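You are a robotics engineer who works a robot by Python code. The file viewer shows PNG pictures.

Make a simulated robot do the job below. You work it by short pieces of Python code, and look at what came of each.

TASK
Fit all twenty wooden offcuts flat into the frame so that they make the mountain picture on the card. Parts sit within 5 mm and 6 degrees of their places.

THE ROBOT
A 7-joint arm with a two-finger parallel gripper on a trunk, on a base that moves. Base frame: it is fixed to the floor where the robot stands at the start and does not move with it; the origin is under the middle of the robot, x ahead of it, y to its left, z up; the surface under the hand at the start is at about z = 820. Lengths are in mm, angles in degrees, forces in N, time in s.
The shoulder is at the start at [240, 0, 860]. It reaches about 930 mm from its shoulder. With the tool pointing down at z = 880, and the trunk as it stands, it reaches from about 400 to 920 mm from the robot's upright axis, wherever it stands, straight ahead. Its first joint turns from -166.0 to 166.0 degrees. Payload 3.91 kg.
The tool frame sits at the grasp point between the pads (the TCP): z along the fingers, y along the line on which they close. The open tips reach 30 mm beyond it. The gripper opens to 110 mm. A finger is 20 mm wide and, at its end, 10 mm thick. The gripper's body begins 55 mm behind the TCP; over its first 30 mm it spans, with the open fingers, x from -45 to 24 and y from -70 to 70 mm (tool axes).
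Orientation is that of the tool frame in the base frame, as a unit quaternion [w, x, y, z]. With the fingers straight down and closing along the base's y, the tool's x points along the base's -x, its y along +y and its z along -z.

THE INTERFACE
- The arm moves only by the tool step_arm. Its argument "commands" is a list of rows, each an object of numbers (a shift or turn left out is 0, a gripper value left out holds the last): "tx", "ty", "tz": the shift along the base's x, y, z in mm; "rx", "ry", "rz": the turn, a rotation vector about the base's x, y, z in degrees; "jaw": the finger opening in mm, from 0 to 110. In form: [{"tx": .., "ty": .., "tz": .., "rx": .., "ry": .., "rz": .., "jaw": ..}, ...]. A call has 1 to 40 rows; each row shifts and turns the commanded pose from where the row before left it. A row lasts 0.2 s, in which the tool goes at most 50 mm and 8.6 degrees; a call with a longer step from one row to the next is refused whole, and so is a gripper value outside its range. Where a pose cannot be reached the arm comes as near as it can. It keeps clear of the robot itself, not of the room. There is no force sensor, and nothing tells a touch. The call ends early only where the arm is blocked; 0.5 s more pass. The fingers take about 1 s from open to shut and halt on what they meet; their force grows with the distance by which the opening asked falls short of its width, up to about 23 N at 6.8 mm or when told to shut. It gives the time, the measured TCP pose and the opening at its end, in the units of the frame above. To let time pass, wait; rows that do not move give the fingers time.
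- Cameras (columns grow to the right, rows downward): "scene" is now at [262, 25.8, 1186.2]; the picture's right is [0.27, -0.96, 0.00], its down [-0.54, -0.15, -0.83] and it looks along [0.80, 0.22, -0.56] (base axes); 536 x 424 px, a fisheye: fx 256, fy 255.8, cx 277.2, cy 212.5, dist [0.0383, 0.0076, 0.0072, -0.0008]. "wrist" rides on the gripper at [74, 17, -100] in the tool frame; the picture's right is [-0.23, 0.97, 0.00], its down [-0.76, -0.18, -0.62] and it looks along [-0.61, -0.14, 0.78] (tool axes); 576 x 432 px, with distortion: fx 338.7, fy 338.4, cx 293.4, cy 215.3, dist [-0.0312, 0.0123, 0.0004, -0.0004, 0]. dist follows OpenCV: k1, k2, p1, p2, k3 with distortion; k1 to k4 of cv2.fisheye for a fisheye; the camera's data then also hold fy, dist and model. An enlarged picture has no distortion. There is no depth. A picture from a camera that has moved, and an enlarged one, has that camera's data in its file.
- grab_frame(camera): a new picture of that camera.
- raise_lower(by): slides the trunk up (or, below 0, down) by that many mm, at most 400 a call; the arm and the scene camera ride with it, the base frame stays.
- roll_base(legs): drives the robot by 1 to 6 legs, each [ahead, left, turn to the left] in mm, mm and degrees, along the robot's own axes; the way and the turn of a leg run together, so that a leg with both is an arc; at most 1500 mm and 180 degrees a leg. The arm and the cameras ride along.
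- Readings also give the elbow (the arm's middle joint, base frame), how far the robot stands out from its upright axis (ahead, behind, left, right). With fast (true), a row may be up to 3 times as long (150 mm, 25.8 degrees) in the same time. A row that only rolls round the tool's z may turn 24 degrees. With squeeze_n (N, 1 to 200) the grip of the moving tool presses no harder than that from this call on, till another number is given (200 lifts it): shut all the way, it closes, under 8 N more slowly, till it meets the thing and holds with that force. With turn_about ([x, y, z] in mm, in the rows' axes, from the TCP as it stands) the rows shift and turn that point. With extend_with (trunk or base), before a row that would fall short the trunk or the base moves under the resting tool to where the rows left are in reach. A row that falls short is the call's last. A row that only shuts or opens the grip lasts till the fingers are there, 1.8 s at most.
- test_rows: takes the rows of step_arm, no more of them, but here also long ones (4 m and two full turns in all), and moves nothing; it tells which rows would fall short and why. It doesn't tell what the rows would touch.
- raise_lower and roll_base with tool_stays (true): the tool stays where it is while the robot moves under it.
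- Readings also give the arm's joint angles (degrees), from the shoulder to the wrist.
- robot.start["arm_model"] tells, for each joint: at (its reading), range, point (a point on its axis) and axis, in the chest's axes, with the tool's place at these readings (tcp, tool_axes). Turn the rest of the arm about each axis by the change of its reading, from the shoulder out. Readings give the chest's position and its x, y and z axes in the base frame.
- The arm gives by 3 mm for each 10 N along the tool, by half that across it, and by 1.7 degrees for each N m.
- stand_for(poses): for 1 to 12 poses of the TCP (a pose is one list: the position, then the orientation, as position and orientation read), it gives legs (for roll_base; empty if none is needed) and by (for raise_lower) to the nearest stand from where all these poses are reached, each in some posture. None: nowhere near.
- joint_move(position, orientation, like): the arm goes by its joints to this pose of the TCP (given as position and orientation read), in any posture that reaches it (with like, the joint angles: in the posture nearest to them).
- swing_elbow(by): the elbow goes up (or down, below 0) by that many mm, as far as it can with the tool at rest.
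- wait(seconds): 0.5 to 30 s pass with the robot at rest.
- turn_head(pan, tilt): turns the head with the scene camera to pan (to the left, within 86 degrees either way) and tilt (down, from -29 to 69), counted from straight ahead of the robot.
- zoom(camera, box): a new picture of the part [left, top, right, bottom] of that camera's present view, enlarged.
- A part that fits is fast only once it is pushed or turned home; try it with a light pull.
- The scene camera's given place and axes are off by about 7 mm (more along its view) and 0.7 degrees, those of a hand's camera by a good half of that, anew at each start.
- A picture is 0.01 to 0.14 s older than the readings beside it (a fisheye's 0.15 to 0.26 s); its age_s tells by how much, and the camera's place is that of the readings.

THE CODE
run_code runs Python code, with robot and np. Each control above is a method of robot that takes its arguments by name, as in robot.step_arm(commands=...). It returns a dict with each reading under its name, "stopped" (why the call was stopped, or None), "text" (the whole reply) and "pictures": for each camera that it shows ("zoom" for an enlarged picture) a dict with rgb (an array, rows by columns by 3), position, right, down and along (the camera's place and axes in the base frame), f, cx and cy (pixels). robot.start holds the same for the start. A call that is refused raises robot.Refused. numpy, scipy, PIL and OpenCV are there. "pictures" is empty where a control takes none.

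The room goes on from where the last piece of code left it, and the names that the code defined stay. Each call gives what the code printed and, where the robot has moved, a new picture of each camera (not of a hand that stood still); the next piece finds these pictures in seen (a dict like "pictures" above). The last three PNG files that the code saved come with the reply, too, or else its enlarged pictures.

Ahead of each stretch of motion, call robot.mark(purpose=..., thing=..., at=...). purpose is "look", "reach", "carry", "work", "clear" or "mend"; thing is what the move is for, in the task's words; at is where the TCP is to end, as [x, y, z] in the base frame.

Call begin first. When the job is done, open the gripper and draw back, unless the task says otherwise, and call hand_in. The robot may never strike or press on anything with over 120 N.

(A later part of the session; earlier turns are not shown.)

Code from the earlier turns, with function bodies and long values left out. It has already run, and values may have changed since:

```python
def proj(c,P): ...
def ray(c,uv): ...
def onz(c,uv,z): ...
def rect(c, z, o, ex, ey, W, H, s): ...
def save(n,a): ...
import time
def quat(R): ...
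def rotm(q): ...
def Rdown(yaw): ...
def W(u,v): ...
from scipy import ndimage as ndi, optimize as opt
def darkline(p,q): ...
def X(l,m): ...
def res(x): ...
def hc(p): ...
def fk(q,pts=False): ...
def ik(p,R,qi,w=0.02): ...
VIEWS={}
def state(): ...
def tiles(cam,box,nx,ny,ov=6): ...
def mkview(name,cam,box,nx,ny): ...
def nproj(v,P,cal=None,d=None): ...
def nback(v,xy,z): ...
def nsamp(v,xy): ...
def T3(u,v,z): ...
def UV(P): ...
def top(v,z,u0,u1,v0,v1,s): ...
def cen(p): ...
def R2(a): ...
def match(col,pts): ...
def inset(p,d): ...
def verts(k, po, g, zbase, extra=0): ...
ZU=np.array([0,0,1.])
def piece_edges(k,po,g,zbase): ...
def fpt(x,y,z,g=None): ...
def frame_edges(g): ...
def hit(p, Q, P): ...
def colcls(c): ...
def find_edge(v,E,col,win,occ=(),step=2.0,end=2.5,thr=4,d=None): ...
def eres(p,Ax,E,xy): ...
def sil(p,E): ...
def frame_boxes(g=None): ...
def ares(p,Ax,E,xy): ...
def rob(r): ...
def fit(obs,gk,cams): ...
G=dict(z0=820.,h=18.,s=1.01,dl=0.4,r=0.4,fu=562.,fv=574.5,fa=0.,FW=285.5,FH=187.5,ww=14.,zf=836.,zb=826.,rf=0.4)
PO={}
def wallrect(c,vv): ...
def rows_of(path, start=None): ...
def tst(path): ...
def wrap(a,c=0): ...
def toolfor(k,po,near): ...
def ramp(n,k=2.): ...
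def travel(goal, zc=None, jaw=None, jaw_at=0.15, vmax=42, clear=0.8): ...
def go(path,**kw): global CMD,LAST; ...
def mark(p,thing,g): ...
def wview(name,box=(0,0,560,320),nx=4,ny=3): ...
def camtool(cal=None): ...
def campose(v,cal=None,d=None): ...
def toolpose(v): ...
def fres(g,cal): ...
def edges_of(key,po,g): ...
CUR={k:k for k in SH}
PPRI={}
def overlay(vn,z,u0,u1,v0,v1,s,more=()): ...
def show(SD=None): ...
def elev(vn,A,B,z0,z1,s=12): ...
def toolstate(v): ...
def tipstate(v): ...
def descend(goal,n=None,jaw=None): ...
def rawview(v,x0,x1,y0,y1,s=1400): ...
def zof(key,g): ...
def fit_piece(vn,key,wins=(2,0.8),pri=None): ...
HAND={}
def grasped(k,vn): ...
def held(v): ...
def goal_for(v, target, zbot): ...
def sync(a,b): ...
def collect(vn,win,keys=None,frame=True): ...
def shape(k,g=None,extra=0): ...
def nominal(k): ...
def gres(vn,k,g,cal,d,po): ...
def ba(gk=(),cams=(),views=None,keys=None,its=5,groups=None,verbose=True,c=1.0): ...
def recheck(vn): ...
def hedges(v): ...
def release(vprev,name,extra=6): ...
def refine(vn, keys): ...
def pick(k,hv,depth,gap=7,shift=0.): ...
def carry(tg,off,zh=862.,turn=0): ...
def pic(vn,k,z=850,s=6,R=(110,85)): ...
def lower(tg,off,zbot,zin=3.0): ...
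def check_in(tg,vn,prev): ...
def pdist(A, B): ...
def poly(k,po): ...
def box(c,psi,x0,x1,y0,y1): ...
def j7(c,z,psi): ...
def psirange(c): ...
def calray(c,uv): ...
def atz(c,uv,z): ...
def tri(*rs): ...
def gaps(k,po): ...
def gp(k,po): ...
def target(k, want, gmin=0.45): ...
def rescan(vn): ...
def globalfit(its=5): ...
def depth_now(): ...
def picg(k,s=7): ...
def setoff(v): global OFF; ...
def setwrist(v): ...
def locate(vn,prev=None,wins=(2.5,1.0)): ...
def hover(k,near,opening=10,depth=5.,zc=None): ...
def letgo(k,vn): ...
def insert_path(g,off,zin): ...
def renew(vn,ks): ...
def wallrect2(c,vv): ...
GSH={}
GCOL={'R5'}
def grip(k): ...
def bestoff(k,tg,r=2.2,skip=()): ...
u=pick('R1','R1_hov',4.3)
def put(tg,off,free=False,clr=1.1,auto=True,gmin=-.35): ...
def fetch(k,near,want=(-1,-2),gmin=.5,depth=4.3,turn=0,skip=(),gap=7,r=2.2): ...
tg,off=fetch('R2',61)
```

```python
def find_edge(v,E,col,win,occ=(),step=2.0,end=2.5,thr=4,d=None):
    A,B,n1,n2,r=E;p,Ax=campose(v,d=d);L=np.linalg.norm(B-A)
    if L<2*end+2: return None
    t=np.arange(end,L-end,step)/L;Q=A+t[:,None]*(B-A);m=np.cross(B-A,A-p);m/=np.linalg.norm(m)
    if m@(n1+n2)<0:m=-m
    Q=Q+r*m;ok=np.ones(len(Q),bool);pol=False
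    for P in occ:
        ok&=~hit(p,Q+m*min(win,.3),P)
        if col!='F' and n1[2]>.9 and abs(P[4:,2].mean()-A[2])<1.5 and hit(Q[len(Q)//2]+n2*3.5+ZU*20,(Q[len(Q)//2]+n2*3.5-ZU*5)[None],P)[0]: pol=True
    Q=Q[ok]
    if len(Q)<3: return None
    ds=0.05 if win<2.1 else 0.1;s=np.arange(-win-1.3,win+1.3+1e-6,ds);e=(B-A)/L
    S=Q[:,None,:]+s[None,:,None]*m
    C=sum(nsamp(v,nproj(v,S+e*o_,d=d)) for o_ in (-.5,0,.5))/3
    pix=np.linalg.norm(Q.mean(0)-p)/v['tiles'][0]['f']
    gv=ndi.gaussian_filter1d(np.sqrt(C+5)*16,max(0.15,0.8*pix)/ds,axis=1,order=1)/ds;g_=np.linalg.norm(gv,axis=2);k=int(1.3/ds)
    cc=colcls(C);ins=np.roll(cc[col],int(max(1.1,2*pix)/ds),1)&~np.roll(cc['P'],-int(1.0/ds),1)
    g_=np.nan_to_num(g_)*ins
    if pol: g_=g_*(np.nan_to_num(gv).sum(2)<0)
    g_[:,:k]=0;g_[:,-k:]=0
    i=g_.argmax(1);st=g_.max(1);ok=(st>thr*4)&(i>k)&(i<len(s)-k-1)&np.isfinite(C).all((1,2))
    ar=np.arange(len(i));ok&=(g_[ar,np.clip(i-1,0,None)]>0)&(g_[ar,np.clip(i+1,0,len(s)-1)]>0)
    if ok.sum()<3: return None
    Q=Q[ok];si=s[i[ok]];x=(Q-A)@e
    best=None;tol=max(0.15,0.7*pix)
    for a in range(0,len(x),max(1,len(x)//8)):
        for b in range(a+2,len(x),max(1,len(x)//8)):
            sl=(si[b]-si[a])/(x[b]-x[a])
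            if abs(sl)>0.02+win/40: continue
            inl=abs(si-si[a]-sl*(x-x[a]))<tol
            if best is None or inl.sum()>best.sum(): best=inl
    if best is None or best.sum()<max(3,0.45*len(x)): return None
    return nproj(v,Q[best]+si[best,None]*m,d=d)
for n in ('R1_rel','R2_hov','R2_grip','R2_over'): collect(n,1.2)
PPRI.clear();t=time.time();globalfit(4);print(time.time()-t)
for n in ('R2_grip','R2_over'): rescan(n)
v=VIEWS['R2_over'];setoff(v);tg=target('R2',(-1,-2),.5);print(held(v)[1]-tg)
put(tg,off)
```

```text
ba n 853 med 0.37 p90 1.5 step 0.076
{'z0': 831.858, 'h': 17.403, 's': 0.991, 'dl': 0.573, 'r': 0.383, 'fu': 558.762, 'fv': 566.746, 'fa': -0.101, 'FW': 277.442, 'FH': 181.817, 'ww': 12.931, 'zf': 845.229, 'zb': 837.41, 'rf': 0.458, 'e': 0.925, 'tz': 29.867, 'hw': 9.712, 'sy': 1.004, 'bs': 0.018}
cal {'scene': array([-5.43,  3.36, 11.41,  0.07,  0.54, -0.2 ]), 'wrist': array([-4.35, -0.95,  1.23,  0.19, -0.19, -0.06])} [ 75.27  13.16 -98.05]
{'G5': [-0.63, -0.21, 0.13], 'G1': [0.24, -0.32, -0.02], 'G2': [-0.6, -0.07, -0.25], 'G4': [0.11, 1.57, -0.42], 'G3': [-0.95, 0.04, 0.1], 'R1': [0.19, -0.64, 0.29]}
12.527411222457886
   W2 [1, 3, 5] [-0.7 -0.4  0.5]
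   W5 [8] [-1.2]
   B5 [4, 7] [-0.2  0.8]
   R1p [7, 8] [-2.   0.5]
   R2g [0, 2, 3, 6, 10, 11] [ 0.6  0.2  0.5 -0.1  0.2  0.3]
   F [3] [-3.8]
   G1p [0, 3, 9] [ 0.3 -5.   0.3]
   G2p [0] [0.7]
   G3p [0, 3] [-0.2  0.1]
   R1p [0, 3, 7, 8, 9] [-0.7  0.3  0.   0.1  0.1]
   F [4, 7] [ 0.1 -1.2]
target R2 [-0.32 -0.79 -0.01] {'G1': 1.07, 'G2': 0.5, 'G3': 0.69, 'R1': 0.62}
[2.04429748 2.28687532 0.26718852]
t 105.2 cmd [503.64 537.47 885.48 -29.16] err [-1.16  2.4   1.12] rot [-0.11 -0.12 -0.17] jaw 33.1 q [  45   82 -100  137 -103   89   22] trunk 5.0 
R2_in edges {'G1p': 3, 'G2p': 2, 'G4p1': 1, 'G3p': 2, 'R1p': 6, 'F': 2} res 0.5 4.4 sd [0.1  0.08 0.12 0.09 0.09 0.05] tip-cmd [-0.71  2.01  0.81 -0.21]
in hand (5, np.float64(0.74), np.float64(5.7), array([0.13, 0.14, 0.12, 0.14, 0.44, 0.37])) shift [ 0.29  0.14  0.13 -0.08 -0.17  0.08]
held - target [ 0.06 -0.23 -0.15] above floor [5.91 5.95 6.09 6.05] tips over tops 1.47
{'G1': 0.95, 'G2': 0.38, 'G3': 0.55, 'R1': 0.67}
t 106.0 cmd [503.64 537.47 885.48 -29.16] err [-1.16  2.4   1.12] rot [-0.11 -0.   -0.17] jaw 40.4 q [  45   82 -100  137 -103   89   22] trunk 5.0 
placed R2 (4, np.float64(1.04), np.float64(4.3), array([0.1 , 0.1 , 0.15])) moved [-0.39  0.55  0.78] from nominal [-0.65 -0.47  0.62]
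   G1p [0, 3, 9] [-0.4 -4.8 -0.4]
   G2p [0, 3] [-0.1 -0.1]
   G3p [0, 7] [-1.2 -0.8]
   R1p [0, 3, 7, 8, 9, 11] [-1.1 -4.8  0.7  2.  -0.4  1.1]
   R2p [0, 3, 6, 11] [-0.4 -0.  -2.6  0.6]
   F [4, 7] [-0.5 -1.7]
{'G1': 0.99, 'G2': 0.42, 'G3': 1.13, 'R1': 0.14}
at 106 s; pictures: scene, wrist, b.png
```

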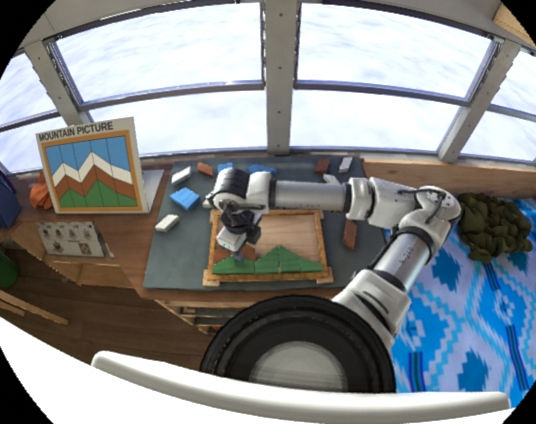

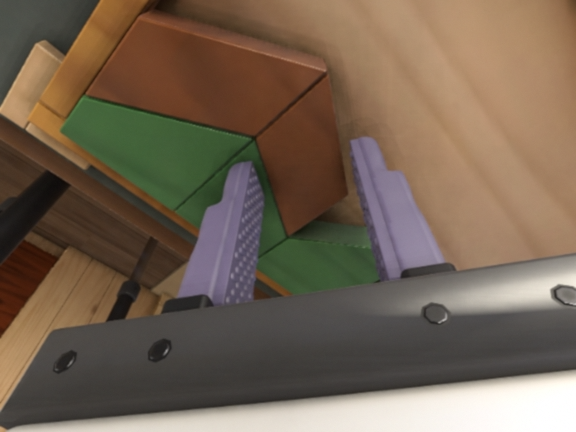

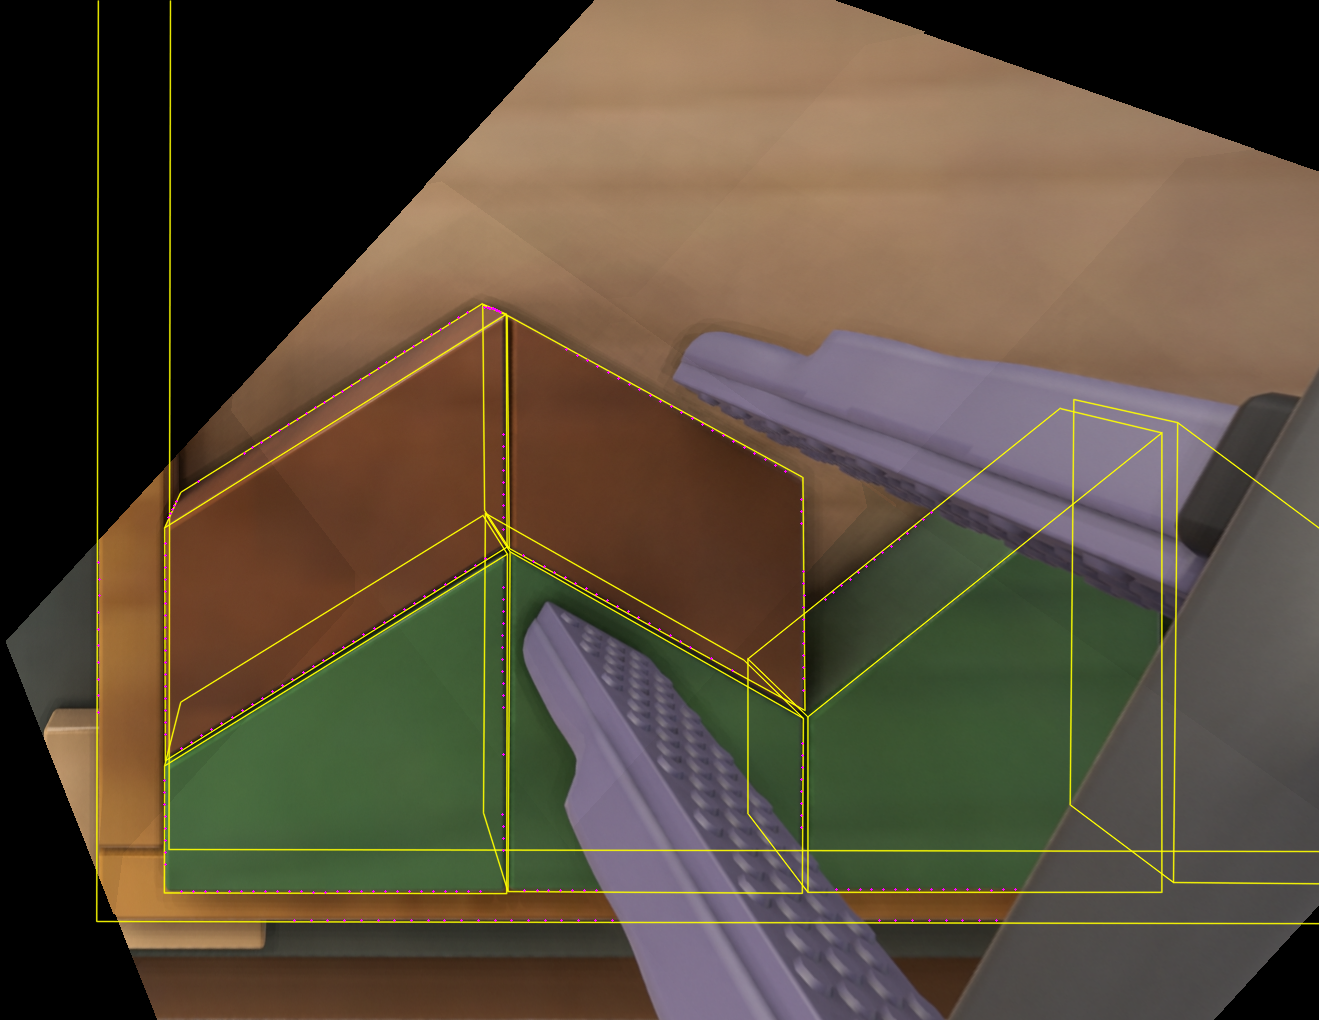

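```python
tg,off=fetch('R3',-108)
```

```text
t 109.6 cmd [ 791.13  584.37  903.26 -108.3 ] err [-2.48  2.25  0.74] rot [-0.18  0.14 -0.12] jaw 40.4 q [ 81  83 -94 121 -98  90  48] trunk 5.0 
R3_hov edges {'R3': 4, 'G4p1': 3, 'G3p': 1, 'F': 2} res 0.41 1.3 sd [0.14 0.21 0.24 0.1  0.06 0.05] tip-cmd [-2.02  1.72  0.21 -0.  ]
t 112.2 cmd [ 792.4   584.6   874.75 -108.31] err [-1.43  2.2   0.85] rot [-0.18  0.14 -0.11] jaw 29.7 q [  81   82  -98  120 -101   88   48] trunk 5.0 
grip R3 width 30.2 edges {'R3g': 6, 'F': 1} res 0.76 8.3 moved [-0.72  0.34  0.21] depth 4.08 tip-cmd [-2.94  1.71  0.43  0.04]
target R3 [-0.96 -0.7   0.03] {'G2': 1.26, 'G4': 2.55, 'G3': 0.5, 'R2': 0.5}
way in [0.9 2. ] {'G2': 3.45, 'G4': 1.79, 'G3': 1.47, 'R2': 1.44}
t 117.3 cmd [561.77 550.09 904.89  38.46] err [-1.7   2.25  1.31] rot [-0.13  0.19 -0.2 ] jaw 29.8 q [ 55  88 -99 138 -98  86 -55] trunk 5.0 
R3_over edges {'B1': 3, 'G5p': 3, 'G2p': 2, 'G4p1': 3, 'G3p': 2, 'R2p': 2, 'F': 3} res 0.35 3.5 sd [0.09 0.12 0.11 0.05 0.08 0.03] tip-cmd [-1.61  1.51 -0.07 -0.26]
in hand (6, np.float64(0.41), np.float64(1.7), array([0.06, 0.08, 0.11, 0.12, 0.28, 0.33])) shift [-0.02 -0.07  0.04 -0.04  0.39  0.  ]
held - target [ 1.99  1.68 -0.3 ] z [861.89 861.24 861.1  861.76]
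   B1 [0, 2, 10] [ 0.  -0.3 -0.8]
   G5p [0, 3, 6] [-0.3 -0.1  0.5]
   G2p [3, 6] [-4.2  3.9]
   G4p1 [0, 3, 6] [ 0.5  1.4 -1.5]
   G3p [0, 3] [-0.1  0.2]
   R2p [3, 6] [-0.3 -3.9]
   F [4, 5, 6] [-0.   0.1 -0.5]
at 117 s; pictures: scene, wrist, a.png, b.png
```

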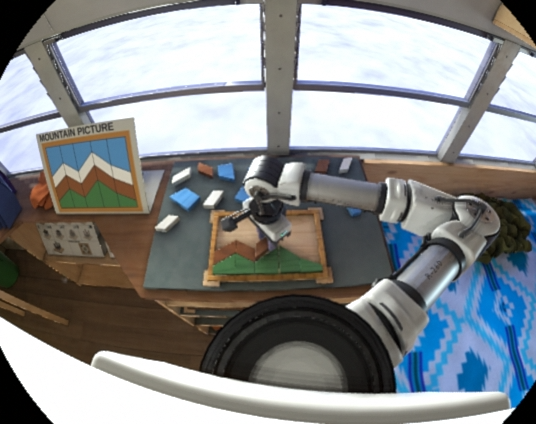

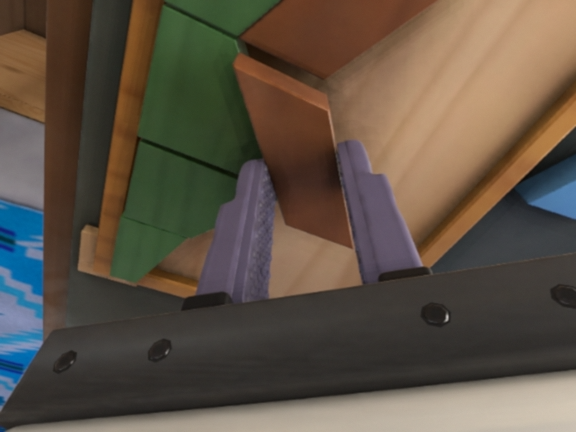

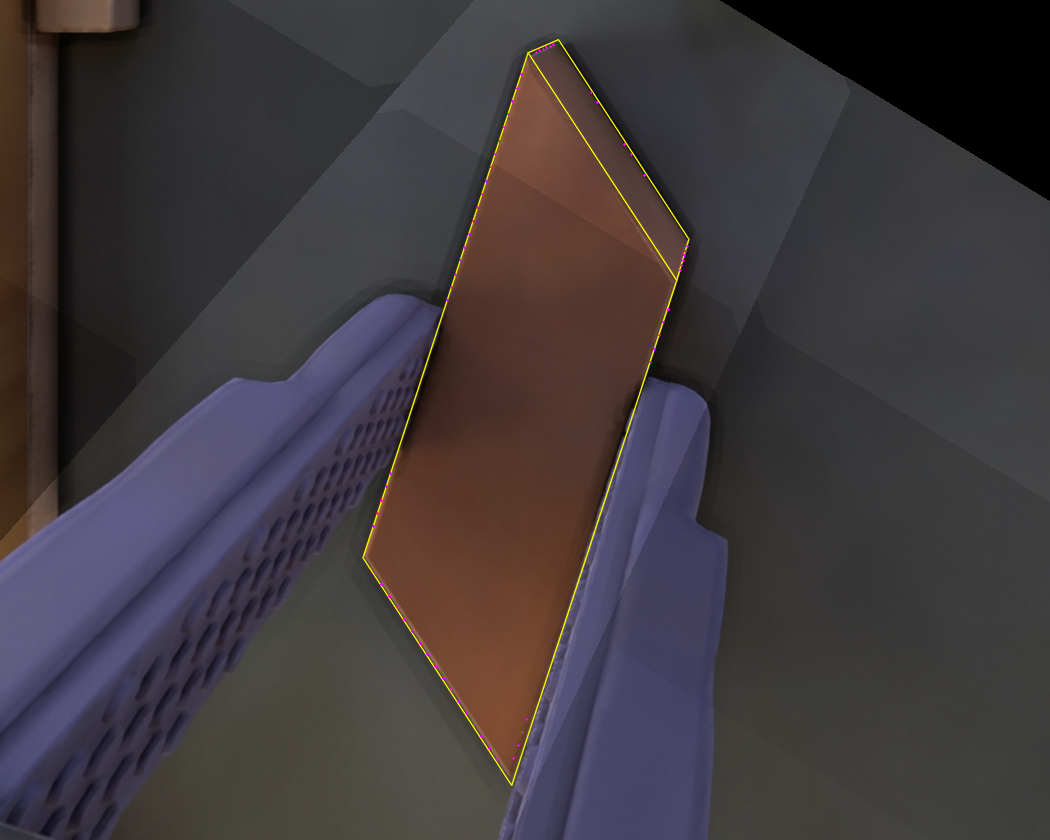

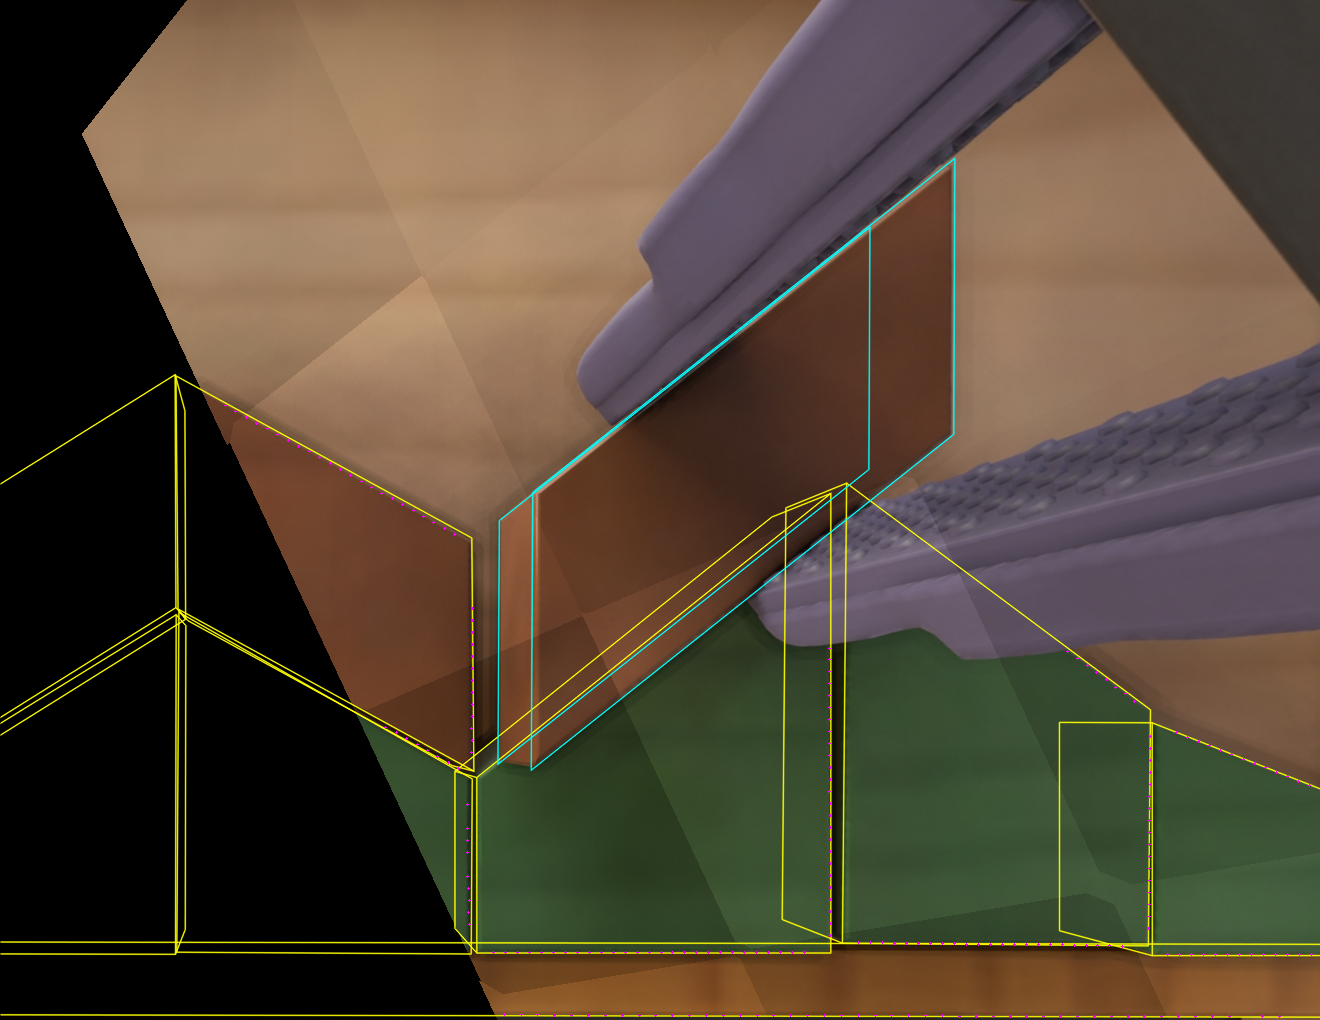

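```python
refine('R3_over',['R2p']);tg=target('R3',(-1,-2),.5)
ok=put(tg,off)
GSH['R4']=10.;c,psi,w=toolfor('R4',PO['R4'],-29);print(c,psi,(c+R2(psi)@[-80,14]))
```

```text
target R3 [-1.11 -0.82  0.02] {'G2': 1.08, 'G4': 2.7, 'G3': 0.5, 'R2': 0.5}
t 119.1 cmd [559.63 548.26 885.96  38.77] err [-2.01  1.5   1.44] rot [-0.16  0.03 -0.05] jaw 29.8 q [  54   86 -102  137 -101   84  -55] trunk 5.0 
R3_in edges {'B1': 3, 'G5p': 3, 'G2p': 2, 'G4p1': 3, 'G3p': 2, 'R2p': 2, 'F': 3} res 0.83 3.7 sd [0.06 0.08 0.1  0.04 0.07 0.03] tip-cmd [-1.2   1.25  0.43 -0.14]
in hand (5, np.float64(0.55), np.float64(2.7), array([0.09, 0.14, 0.12, 0.13, 0.33, 0.38])) shift [-0.1  -0.05 -0.4  -0.13  0.8  -0.47]
held - target [ 0.4  -0.29  0.14] above floor [6.09 5.36 5.22 5.95] tips over tops 1.57
{'G2': 1.13, 'G4': 2.3, 'G3': 0.0, 'R2': 0.97}
t 119.9 cmd [559.63 548.26 885.96  38.77] err [-2.14  1.54  1.54] rot [-0.09 -0.06 -0.05] jaw 36.6 q [  54   86 -102  137 -101   84  -55] trunk 5.0 
placed R3 (2, np.float64(0.15), np.float64(1.1), array([0.13, 0.12, 0.14])) moved [ 0.17 -0.72  0.01] from nominal [-0.53 -1.82  0.17]
   G5p [0, 3, 6] [-2.3 -1.6 -0.1]
   G2p [3, 6] [-0.8  4.9]
   G4p1 [0, 3, 6] [-1.6 -0.7 -1.3]
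   G3p [0, 3] [1.8 1.7]
   R2p [3, 6] [-2.9  0.2]
   R3p [3, 6] [-0.1 -0. ]
   F [4, 5, 6] [-1.9 -2.8 -1.3]
{'G2': 1.31, 'G4': 2.12, 'G3': -0.67, 'R2': 1.14}
[364.16111027 842.90030957] -29.400787778944135 [301.33736561 894.370467  ]
at 120 s; pictures: scene, wrist, b.png
```

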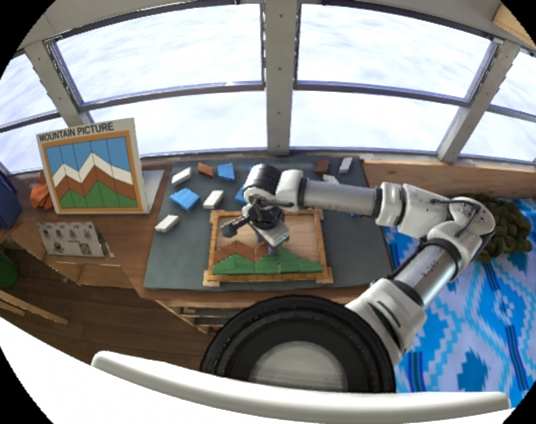

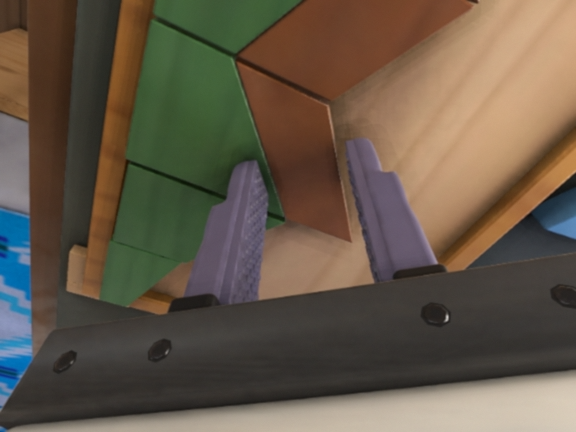

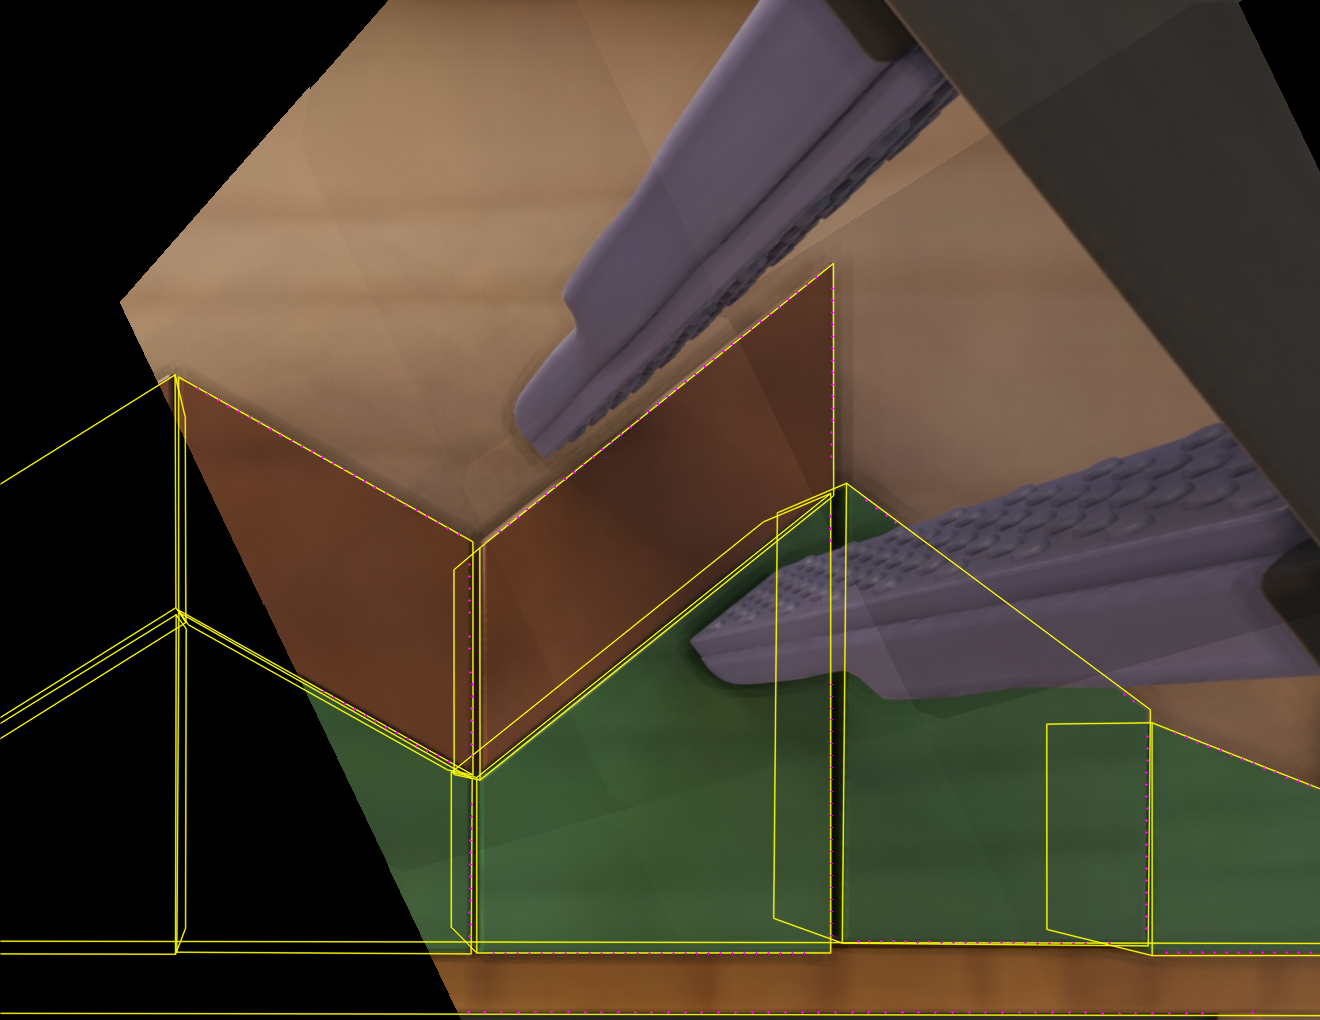

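```python
tg,off=fetch('R4',-29,want=(-.5,-2))
```

```text
t 123.2 cmd [365.21 841.56 903.26 -29.4 ] err [-2.43  2.29 -0.36] rot [-0.12  0.11  0.07] jaw 41.6 q [  1  85 -90  62 -94  88 -10] trunk 5.0 
R4_hov edges {'R4': 5, 'W1': 4, 'W2': 3, 'W5': 6, 'B2': 6, 'B5': 5} res 0.52 1.6 sd [0.07 0.09 0.1  0.06 0.05 0.03] tip-cmd [-2.82  1.87  0.04 -0.04]
t 125.8 cmd [367.08 840.94 874.86 -29.31] err [-1.25  2.02 -0.06] rot [-0.    0.11 -0.03] jaw 30.7 q [  2  83 -92  62 -95  85 -10] trunk 5.0 
grip R4 width 31.3 edges {'W1': 4, 'W5': 2, 'B2': 6, 'B5': 5, 'R4g': 5} res 0.4 1.4 moved [ 0.28  0.45 -0.44] depth 4.26 tip-cmd [-1.74  1.72  0.14 -0.09]
target R4 [ 1.24  0.33 -0.02] {'G5': 2.67, 'G4': 0.5, 'G3': 3.43, 'R3': 2.93}
way in [1.3 1.8] {'G5': 4.81, 'G4': 2.69, 'G3': 5.63, 'R3': 4.19}
t 129.3 cmd [628.02 549.38 905.   -35.85] err [-2.01  2.34 -0.8 ] rot [-0.23 -0.1  -0.49] jaw 30.7 q [ 66  85 -98 137 -99  88   7] trunk 5.0 
R4_over edges {'G5p': 4, 'G2p': 1, 'G4p1': 1, 'G3p': 3, 'R2p': 1, 'R3p': 4, 'F': 2} res 0.43 3.4 sd [0.11 0.12 0.09 0.07 0.06 0.04] tip-cmd [-2.45  1.49  0.08 -0.28]
in hand (6, np.float64(0.5), np.float64(2.5), array([0.07, 0.09, 0.09, 0.13, 0.32, 0.39])) shift [-0.11 -0.04  0.11 -0.01 -0.01  0.02]
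held - target [ 0.59  1.6  -0.19] z [861.88 862.02 861.95 861.81]
   G5p [0, 3, 7, 8] [-0.7  0.3 -0.4 -0.4]
   G2p [0] [0.1]
   G4p1 [0] [0.1]
   G3p [0, 3, 9] [ 1.9 -1.  -0.4]
   R2p [0] [0.]
   R3p [3, 7, 9, 11] [ 0.9  3.8 -0.1  4.1]
   F [4, 5] [-0.2 -0. ]
at 129 s; pictures: scene, wrist, a.png, b.png
```

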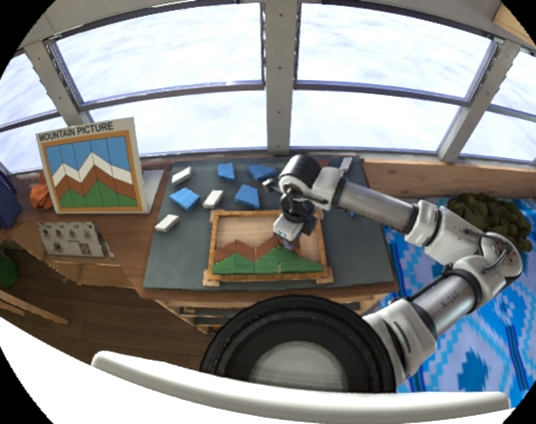

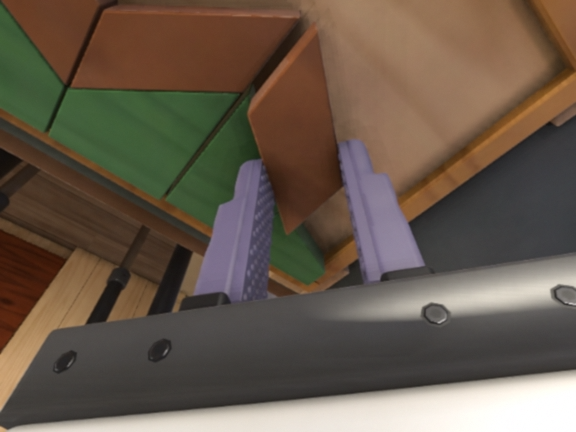

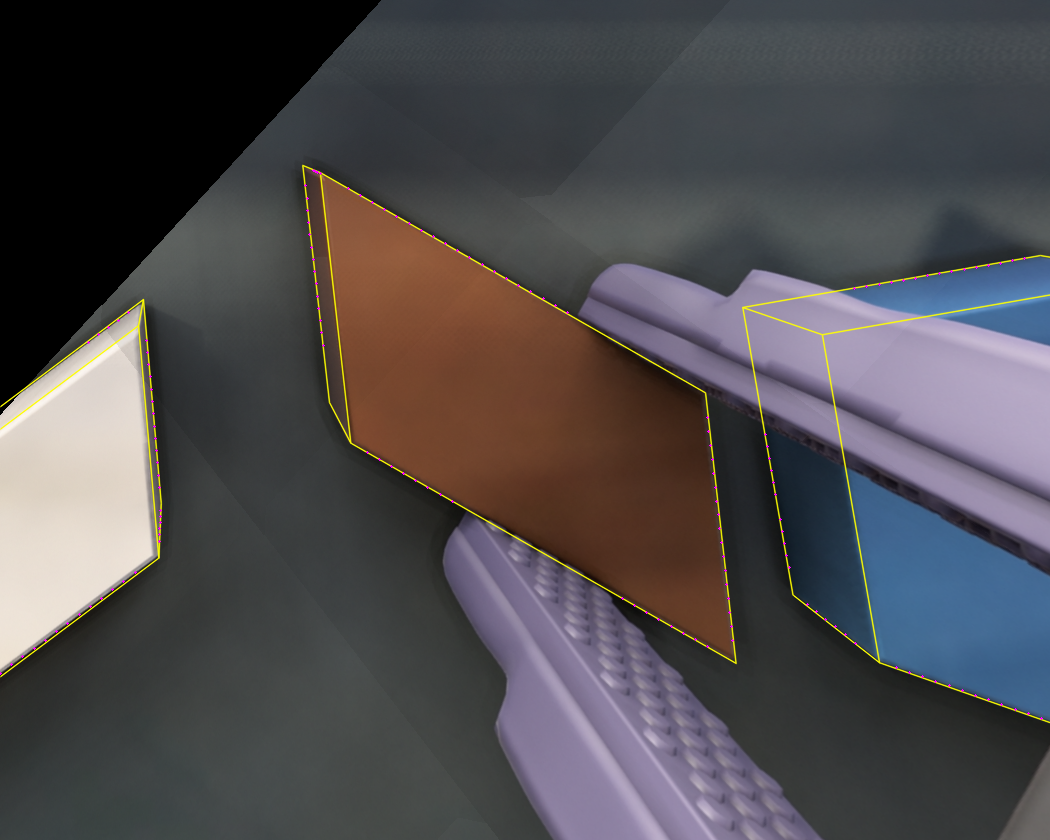

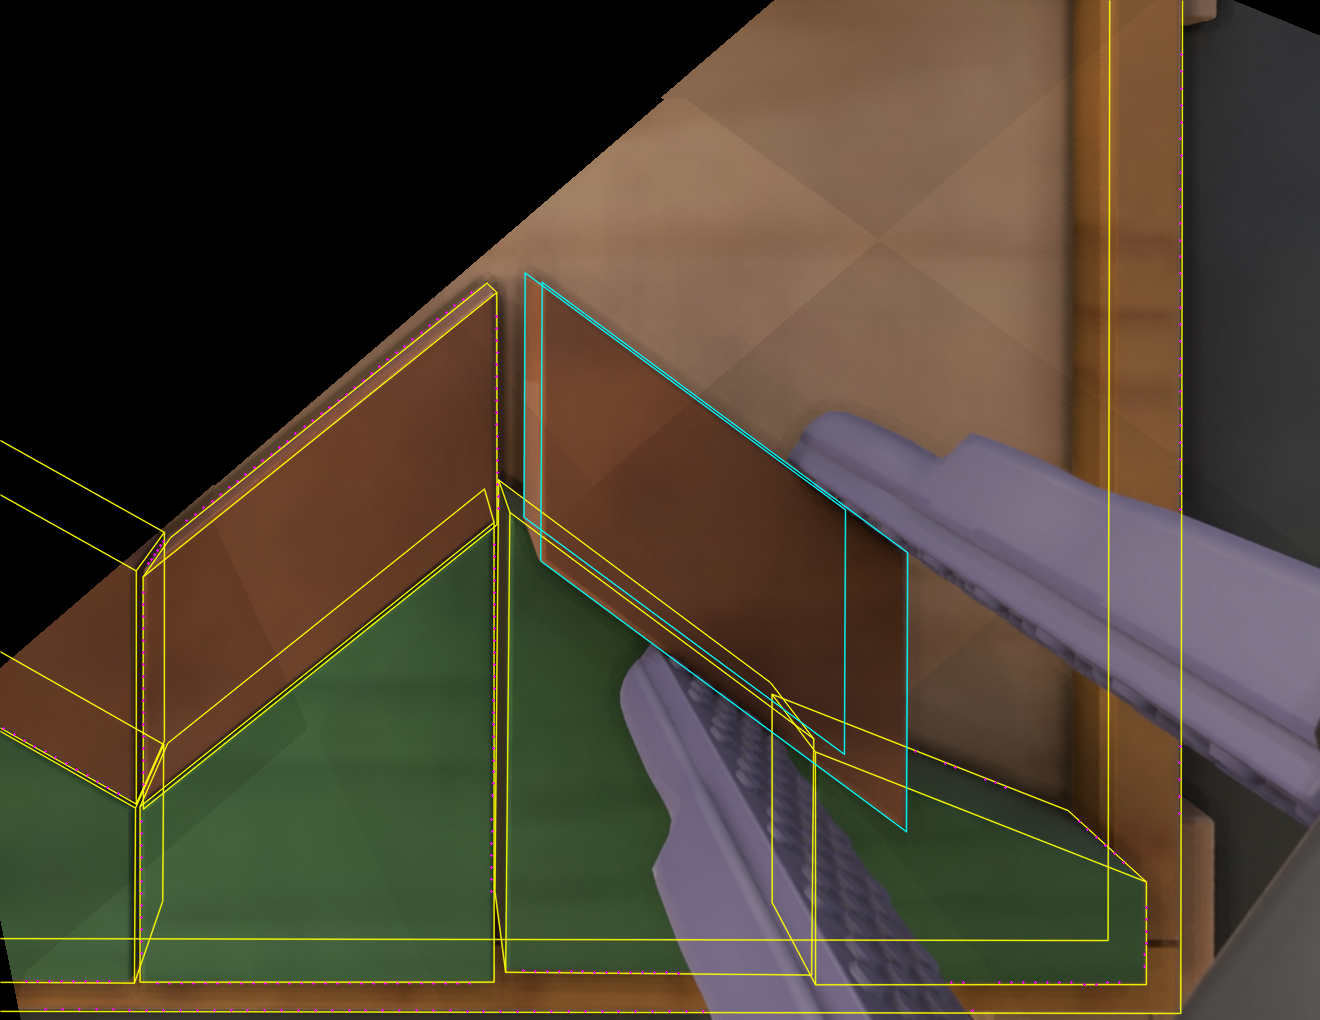

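```python
refine('R4_over',['R3p']);print(PO['R3p']-nominal('R3'))
tg=nominal('R4')+[-.6,-.4,0];off=np.array([.6,3.2]);print(gp('R4',tg),gp('R4',tg+[*off,0]))
old=CUR.pop('G4')
ok=put(tg,off,auto=False)
CUR['G4']=old;VIEWS['R4_in']['keys'].append(old);renew('R4_in',['G4']);print(gp('R4',held(VIEWS['R4_in'])[1]));pic('R4_in','R4',855)
```

```text
[-0.52160811 -1.26969838  0.1060261 ]
{'G5': 1.33, 'G4': -1.19, 'G3': 1.74, 'R3': 1.08} {'G5': 4.53, 'G4': 1.74, 'G3': 4.68, 'R3': 1.68}
t 131.1 cmd [625.6  547.07 885.85 -35.63] err [-3.61  1.41  0.35] rot [-0.35 -0.21  0.03] jaw 30.7 q [  66   84 -101  137 -102   88    7] trunk 5.0 
R4_in edges {'G5p': 3, 'G2p': 1, 'G3p': 3, 'R2p': 1, 'R3p': 5, 'F': 2} res 0.8 5.2 sd [0.1  0.1  0.08 0.07 0.06 0.05] tip-cmd [-2.62  1.35  0.25  0.1 ]
in hand (6, np.float64(1.16), np.float64(4.7), array([0.09, 0.11, 0.09, 0.14, 0.33, 0.43])) shift [ 0.09 -0.33  0.2  -0.07 -0.12  0.18]
held - target [-0.23 -0.21  0.39] above floor [5.42 5.66 5.59 5.36] tips over tops 1.29
{'G5': 1.31, 'G3': 1.36, 'R3': 0.66}
NOT RELEASED
renew G4 (2, np.float64(0.14), np.float64(0.4), array([0.13, 0.13, 0.49])) moved [-0.65 -0.7   0.41] from nominal [-0.54  0.86 -0.  ]
{'G5': 1.31, 'G3': 1.36, 'R3': 0.66, 'G4': -0.35}
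at 131 s; pictures: scene, wrist, b.png
```

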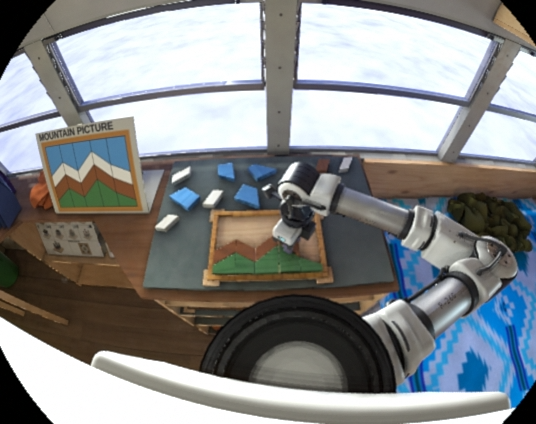

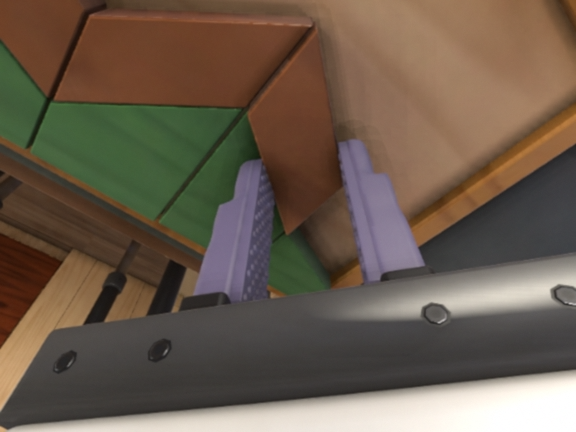

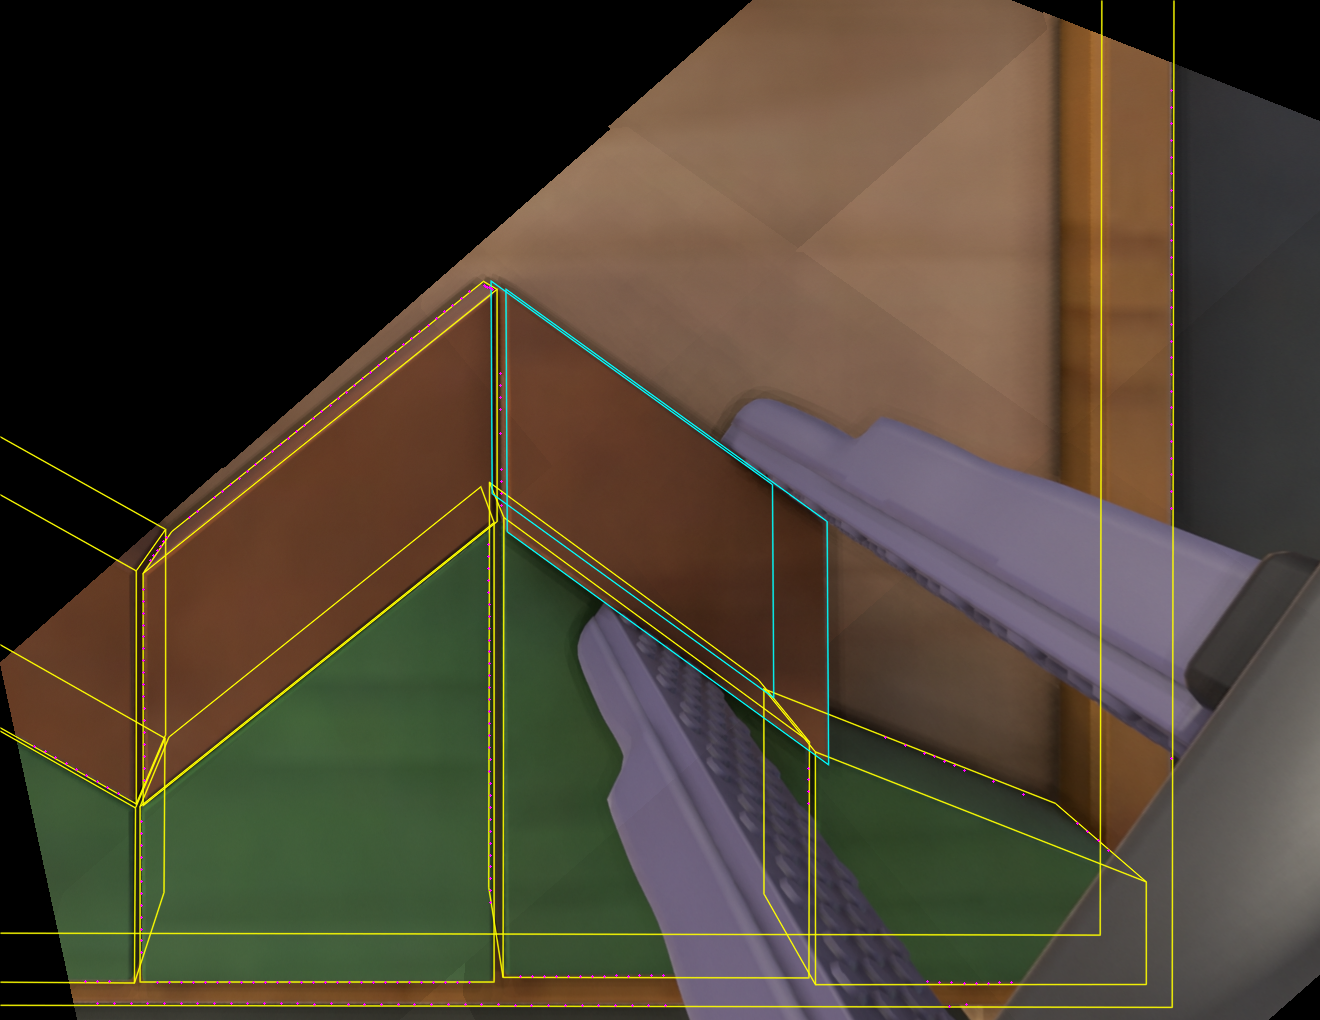

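```python
letgo('R4','R4_in');setoff(VIEWS['R4_in'])
print(grip('R5'))
tg,off=fetch('R5',-179,want=(-.3,-1.2),gmin=.7)
```

```text
t 132.1 cmd [625.6  547.07 885.85 -35.63] err [-3.69  1.36  0.35] rot [-0.23  0.01  0.03] jaw 37.7 q [  66   84 -101  137 -102   88    7] trunk 5.0 
placed R4 (4, np.float64(0.96), np.float64(8.7), array([0.1, 0.1, 0.1])) moved [-0.36  0.36  1.49] from nominal [-1.19 -0.25  1.89]
   G5p [0, 7, 8] [-0.2  0.4  0.6]
   G3p [0, 3, 9] [ 2.  -3.8 -2.2]
   R3p [3, 7, 8, 9, 11] [-2.5 -1.   1.5 -2.1  0.6]
   G4p2 [0, 3] [1. 1.]
   R4p [0, 3, 6, 11] [-0.7  0.1  2.4 -0.6]
   F [4, 5] [-0.1  1.5]
{'G5': 2.5, 'G3': 1.04, 'R3': -0.68, 'G4': -0.79}
(array([ 4.26325641e-14, -2.13162821e-14]), 0.0, 55.21501658722561)
t 137.1 cmd [ 752.3   848.75  903.26 -179.24] err [-2.41  1.39  0.34] rot [ 0.05  0.25 -0.09] jaw 65.8 q [ 38  82 -86  65 -99  90 106] trunk 5.0 
R5_hov edges {'R5': 6, 'W3': 2, 'W4': 1} res 0.3 0.8 sd [0.16 0.13 0.16 0.12 0.14 0.07] tip-cmd [-1.31  0.97  1.11 -0.1 ]
t 139.5 cmd [ 750.82  849.25  873.83 -179.11] err [-0.86  1.16  0.27] rot [-0.06  0.22  0.04] jaw 54.5 q [  37   80  -87   64 -100   88  106] trunk 5.0 
grip R5 width 55.2 edges {'W3': 2, 'W4': 2, 'R5g': 6} res 0.39 2.4 moved [0.01 0.72 0.07] depth 4.49 tip-cmd [-1.39  1.63  0.94  0.07]
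target R5 [-0.15 -0.82  0.  ] {'G5': 0.7, 'G4': 1.54, 'R4': 0.95, 'right': 0.76}
way in [0.  2.2] {'G5': 2.75, 'G4': 1.88, 'R4': 0.95, 'right': 0.77}
t 143.3 cmd [670.41 524.78 903.98 -90.08] err [-1.34  1.34  0.22] rot [-0.1   0.06  0.08] jaw 54.5 q [  77   82  -97  140 -100   92   53] trunk 5.0 
R5_over edges {'G5p': 2, 'G1p': 1, 'G2p': 2, 'G3p': 2, 'R2p': 2, 'R3p': 2, 'G4p2': 2, 'R4p': 5, 'F': 2} res 0.76 3.4 sd [0.09 0.16 0.15 0.09 0.06 0.05] tip-cmd [-2.16  0.86  0.78  0.19]
in hand (6, np.float64(0.31), np.float64(0.9), array([0.07, 0.05, 0.16, 0.12, 0.34, 0.39])) shift [ 0.06 -0.03 -0.05  0.12 -0.04  0.2 ]
held - target [-0.84  1.46  0.12] z [861.78 861.77 861.89 861.91]
   G5p [0, 9] [-0.6  0.3]
   G1p [0] [-0.2]
   G2p [0, 9] [0.5 0.1]
   G3p [0, 9] [ 2.  -0.3]
   R2p [0, 7] [2.7 1.1]
   R3p [6, 9] [-1.4  0.5]
   G4p2 [0, 9] [0.2 2.4]
   R4p [0, 4, 7, 9, 11] [ 0.8  0.9  5.6 -2.4  0.6]
   F [4, 5] [-0.1 -3.4]
at 143 s; pictures: scene, wrist, a.png, b.png
```

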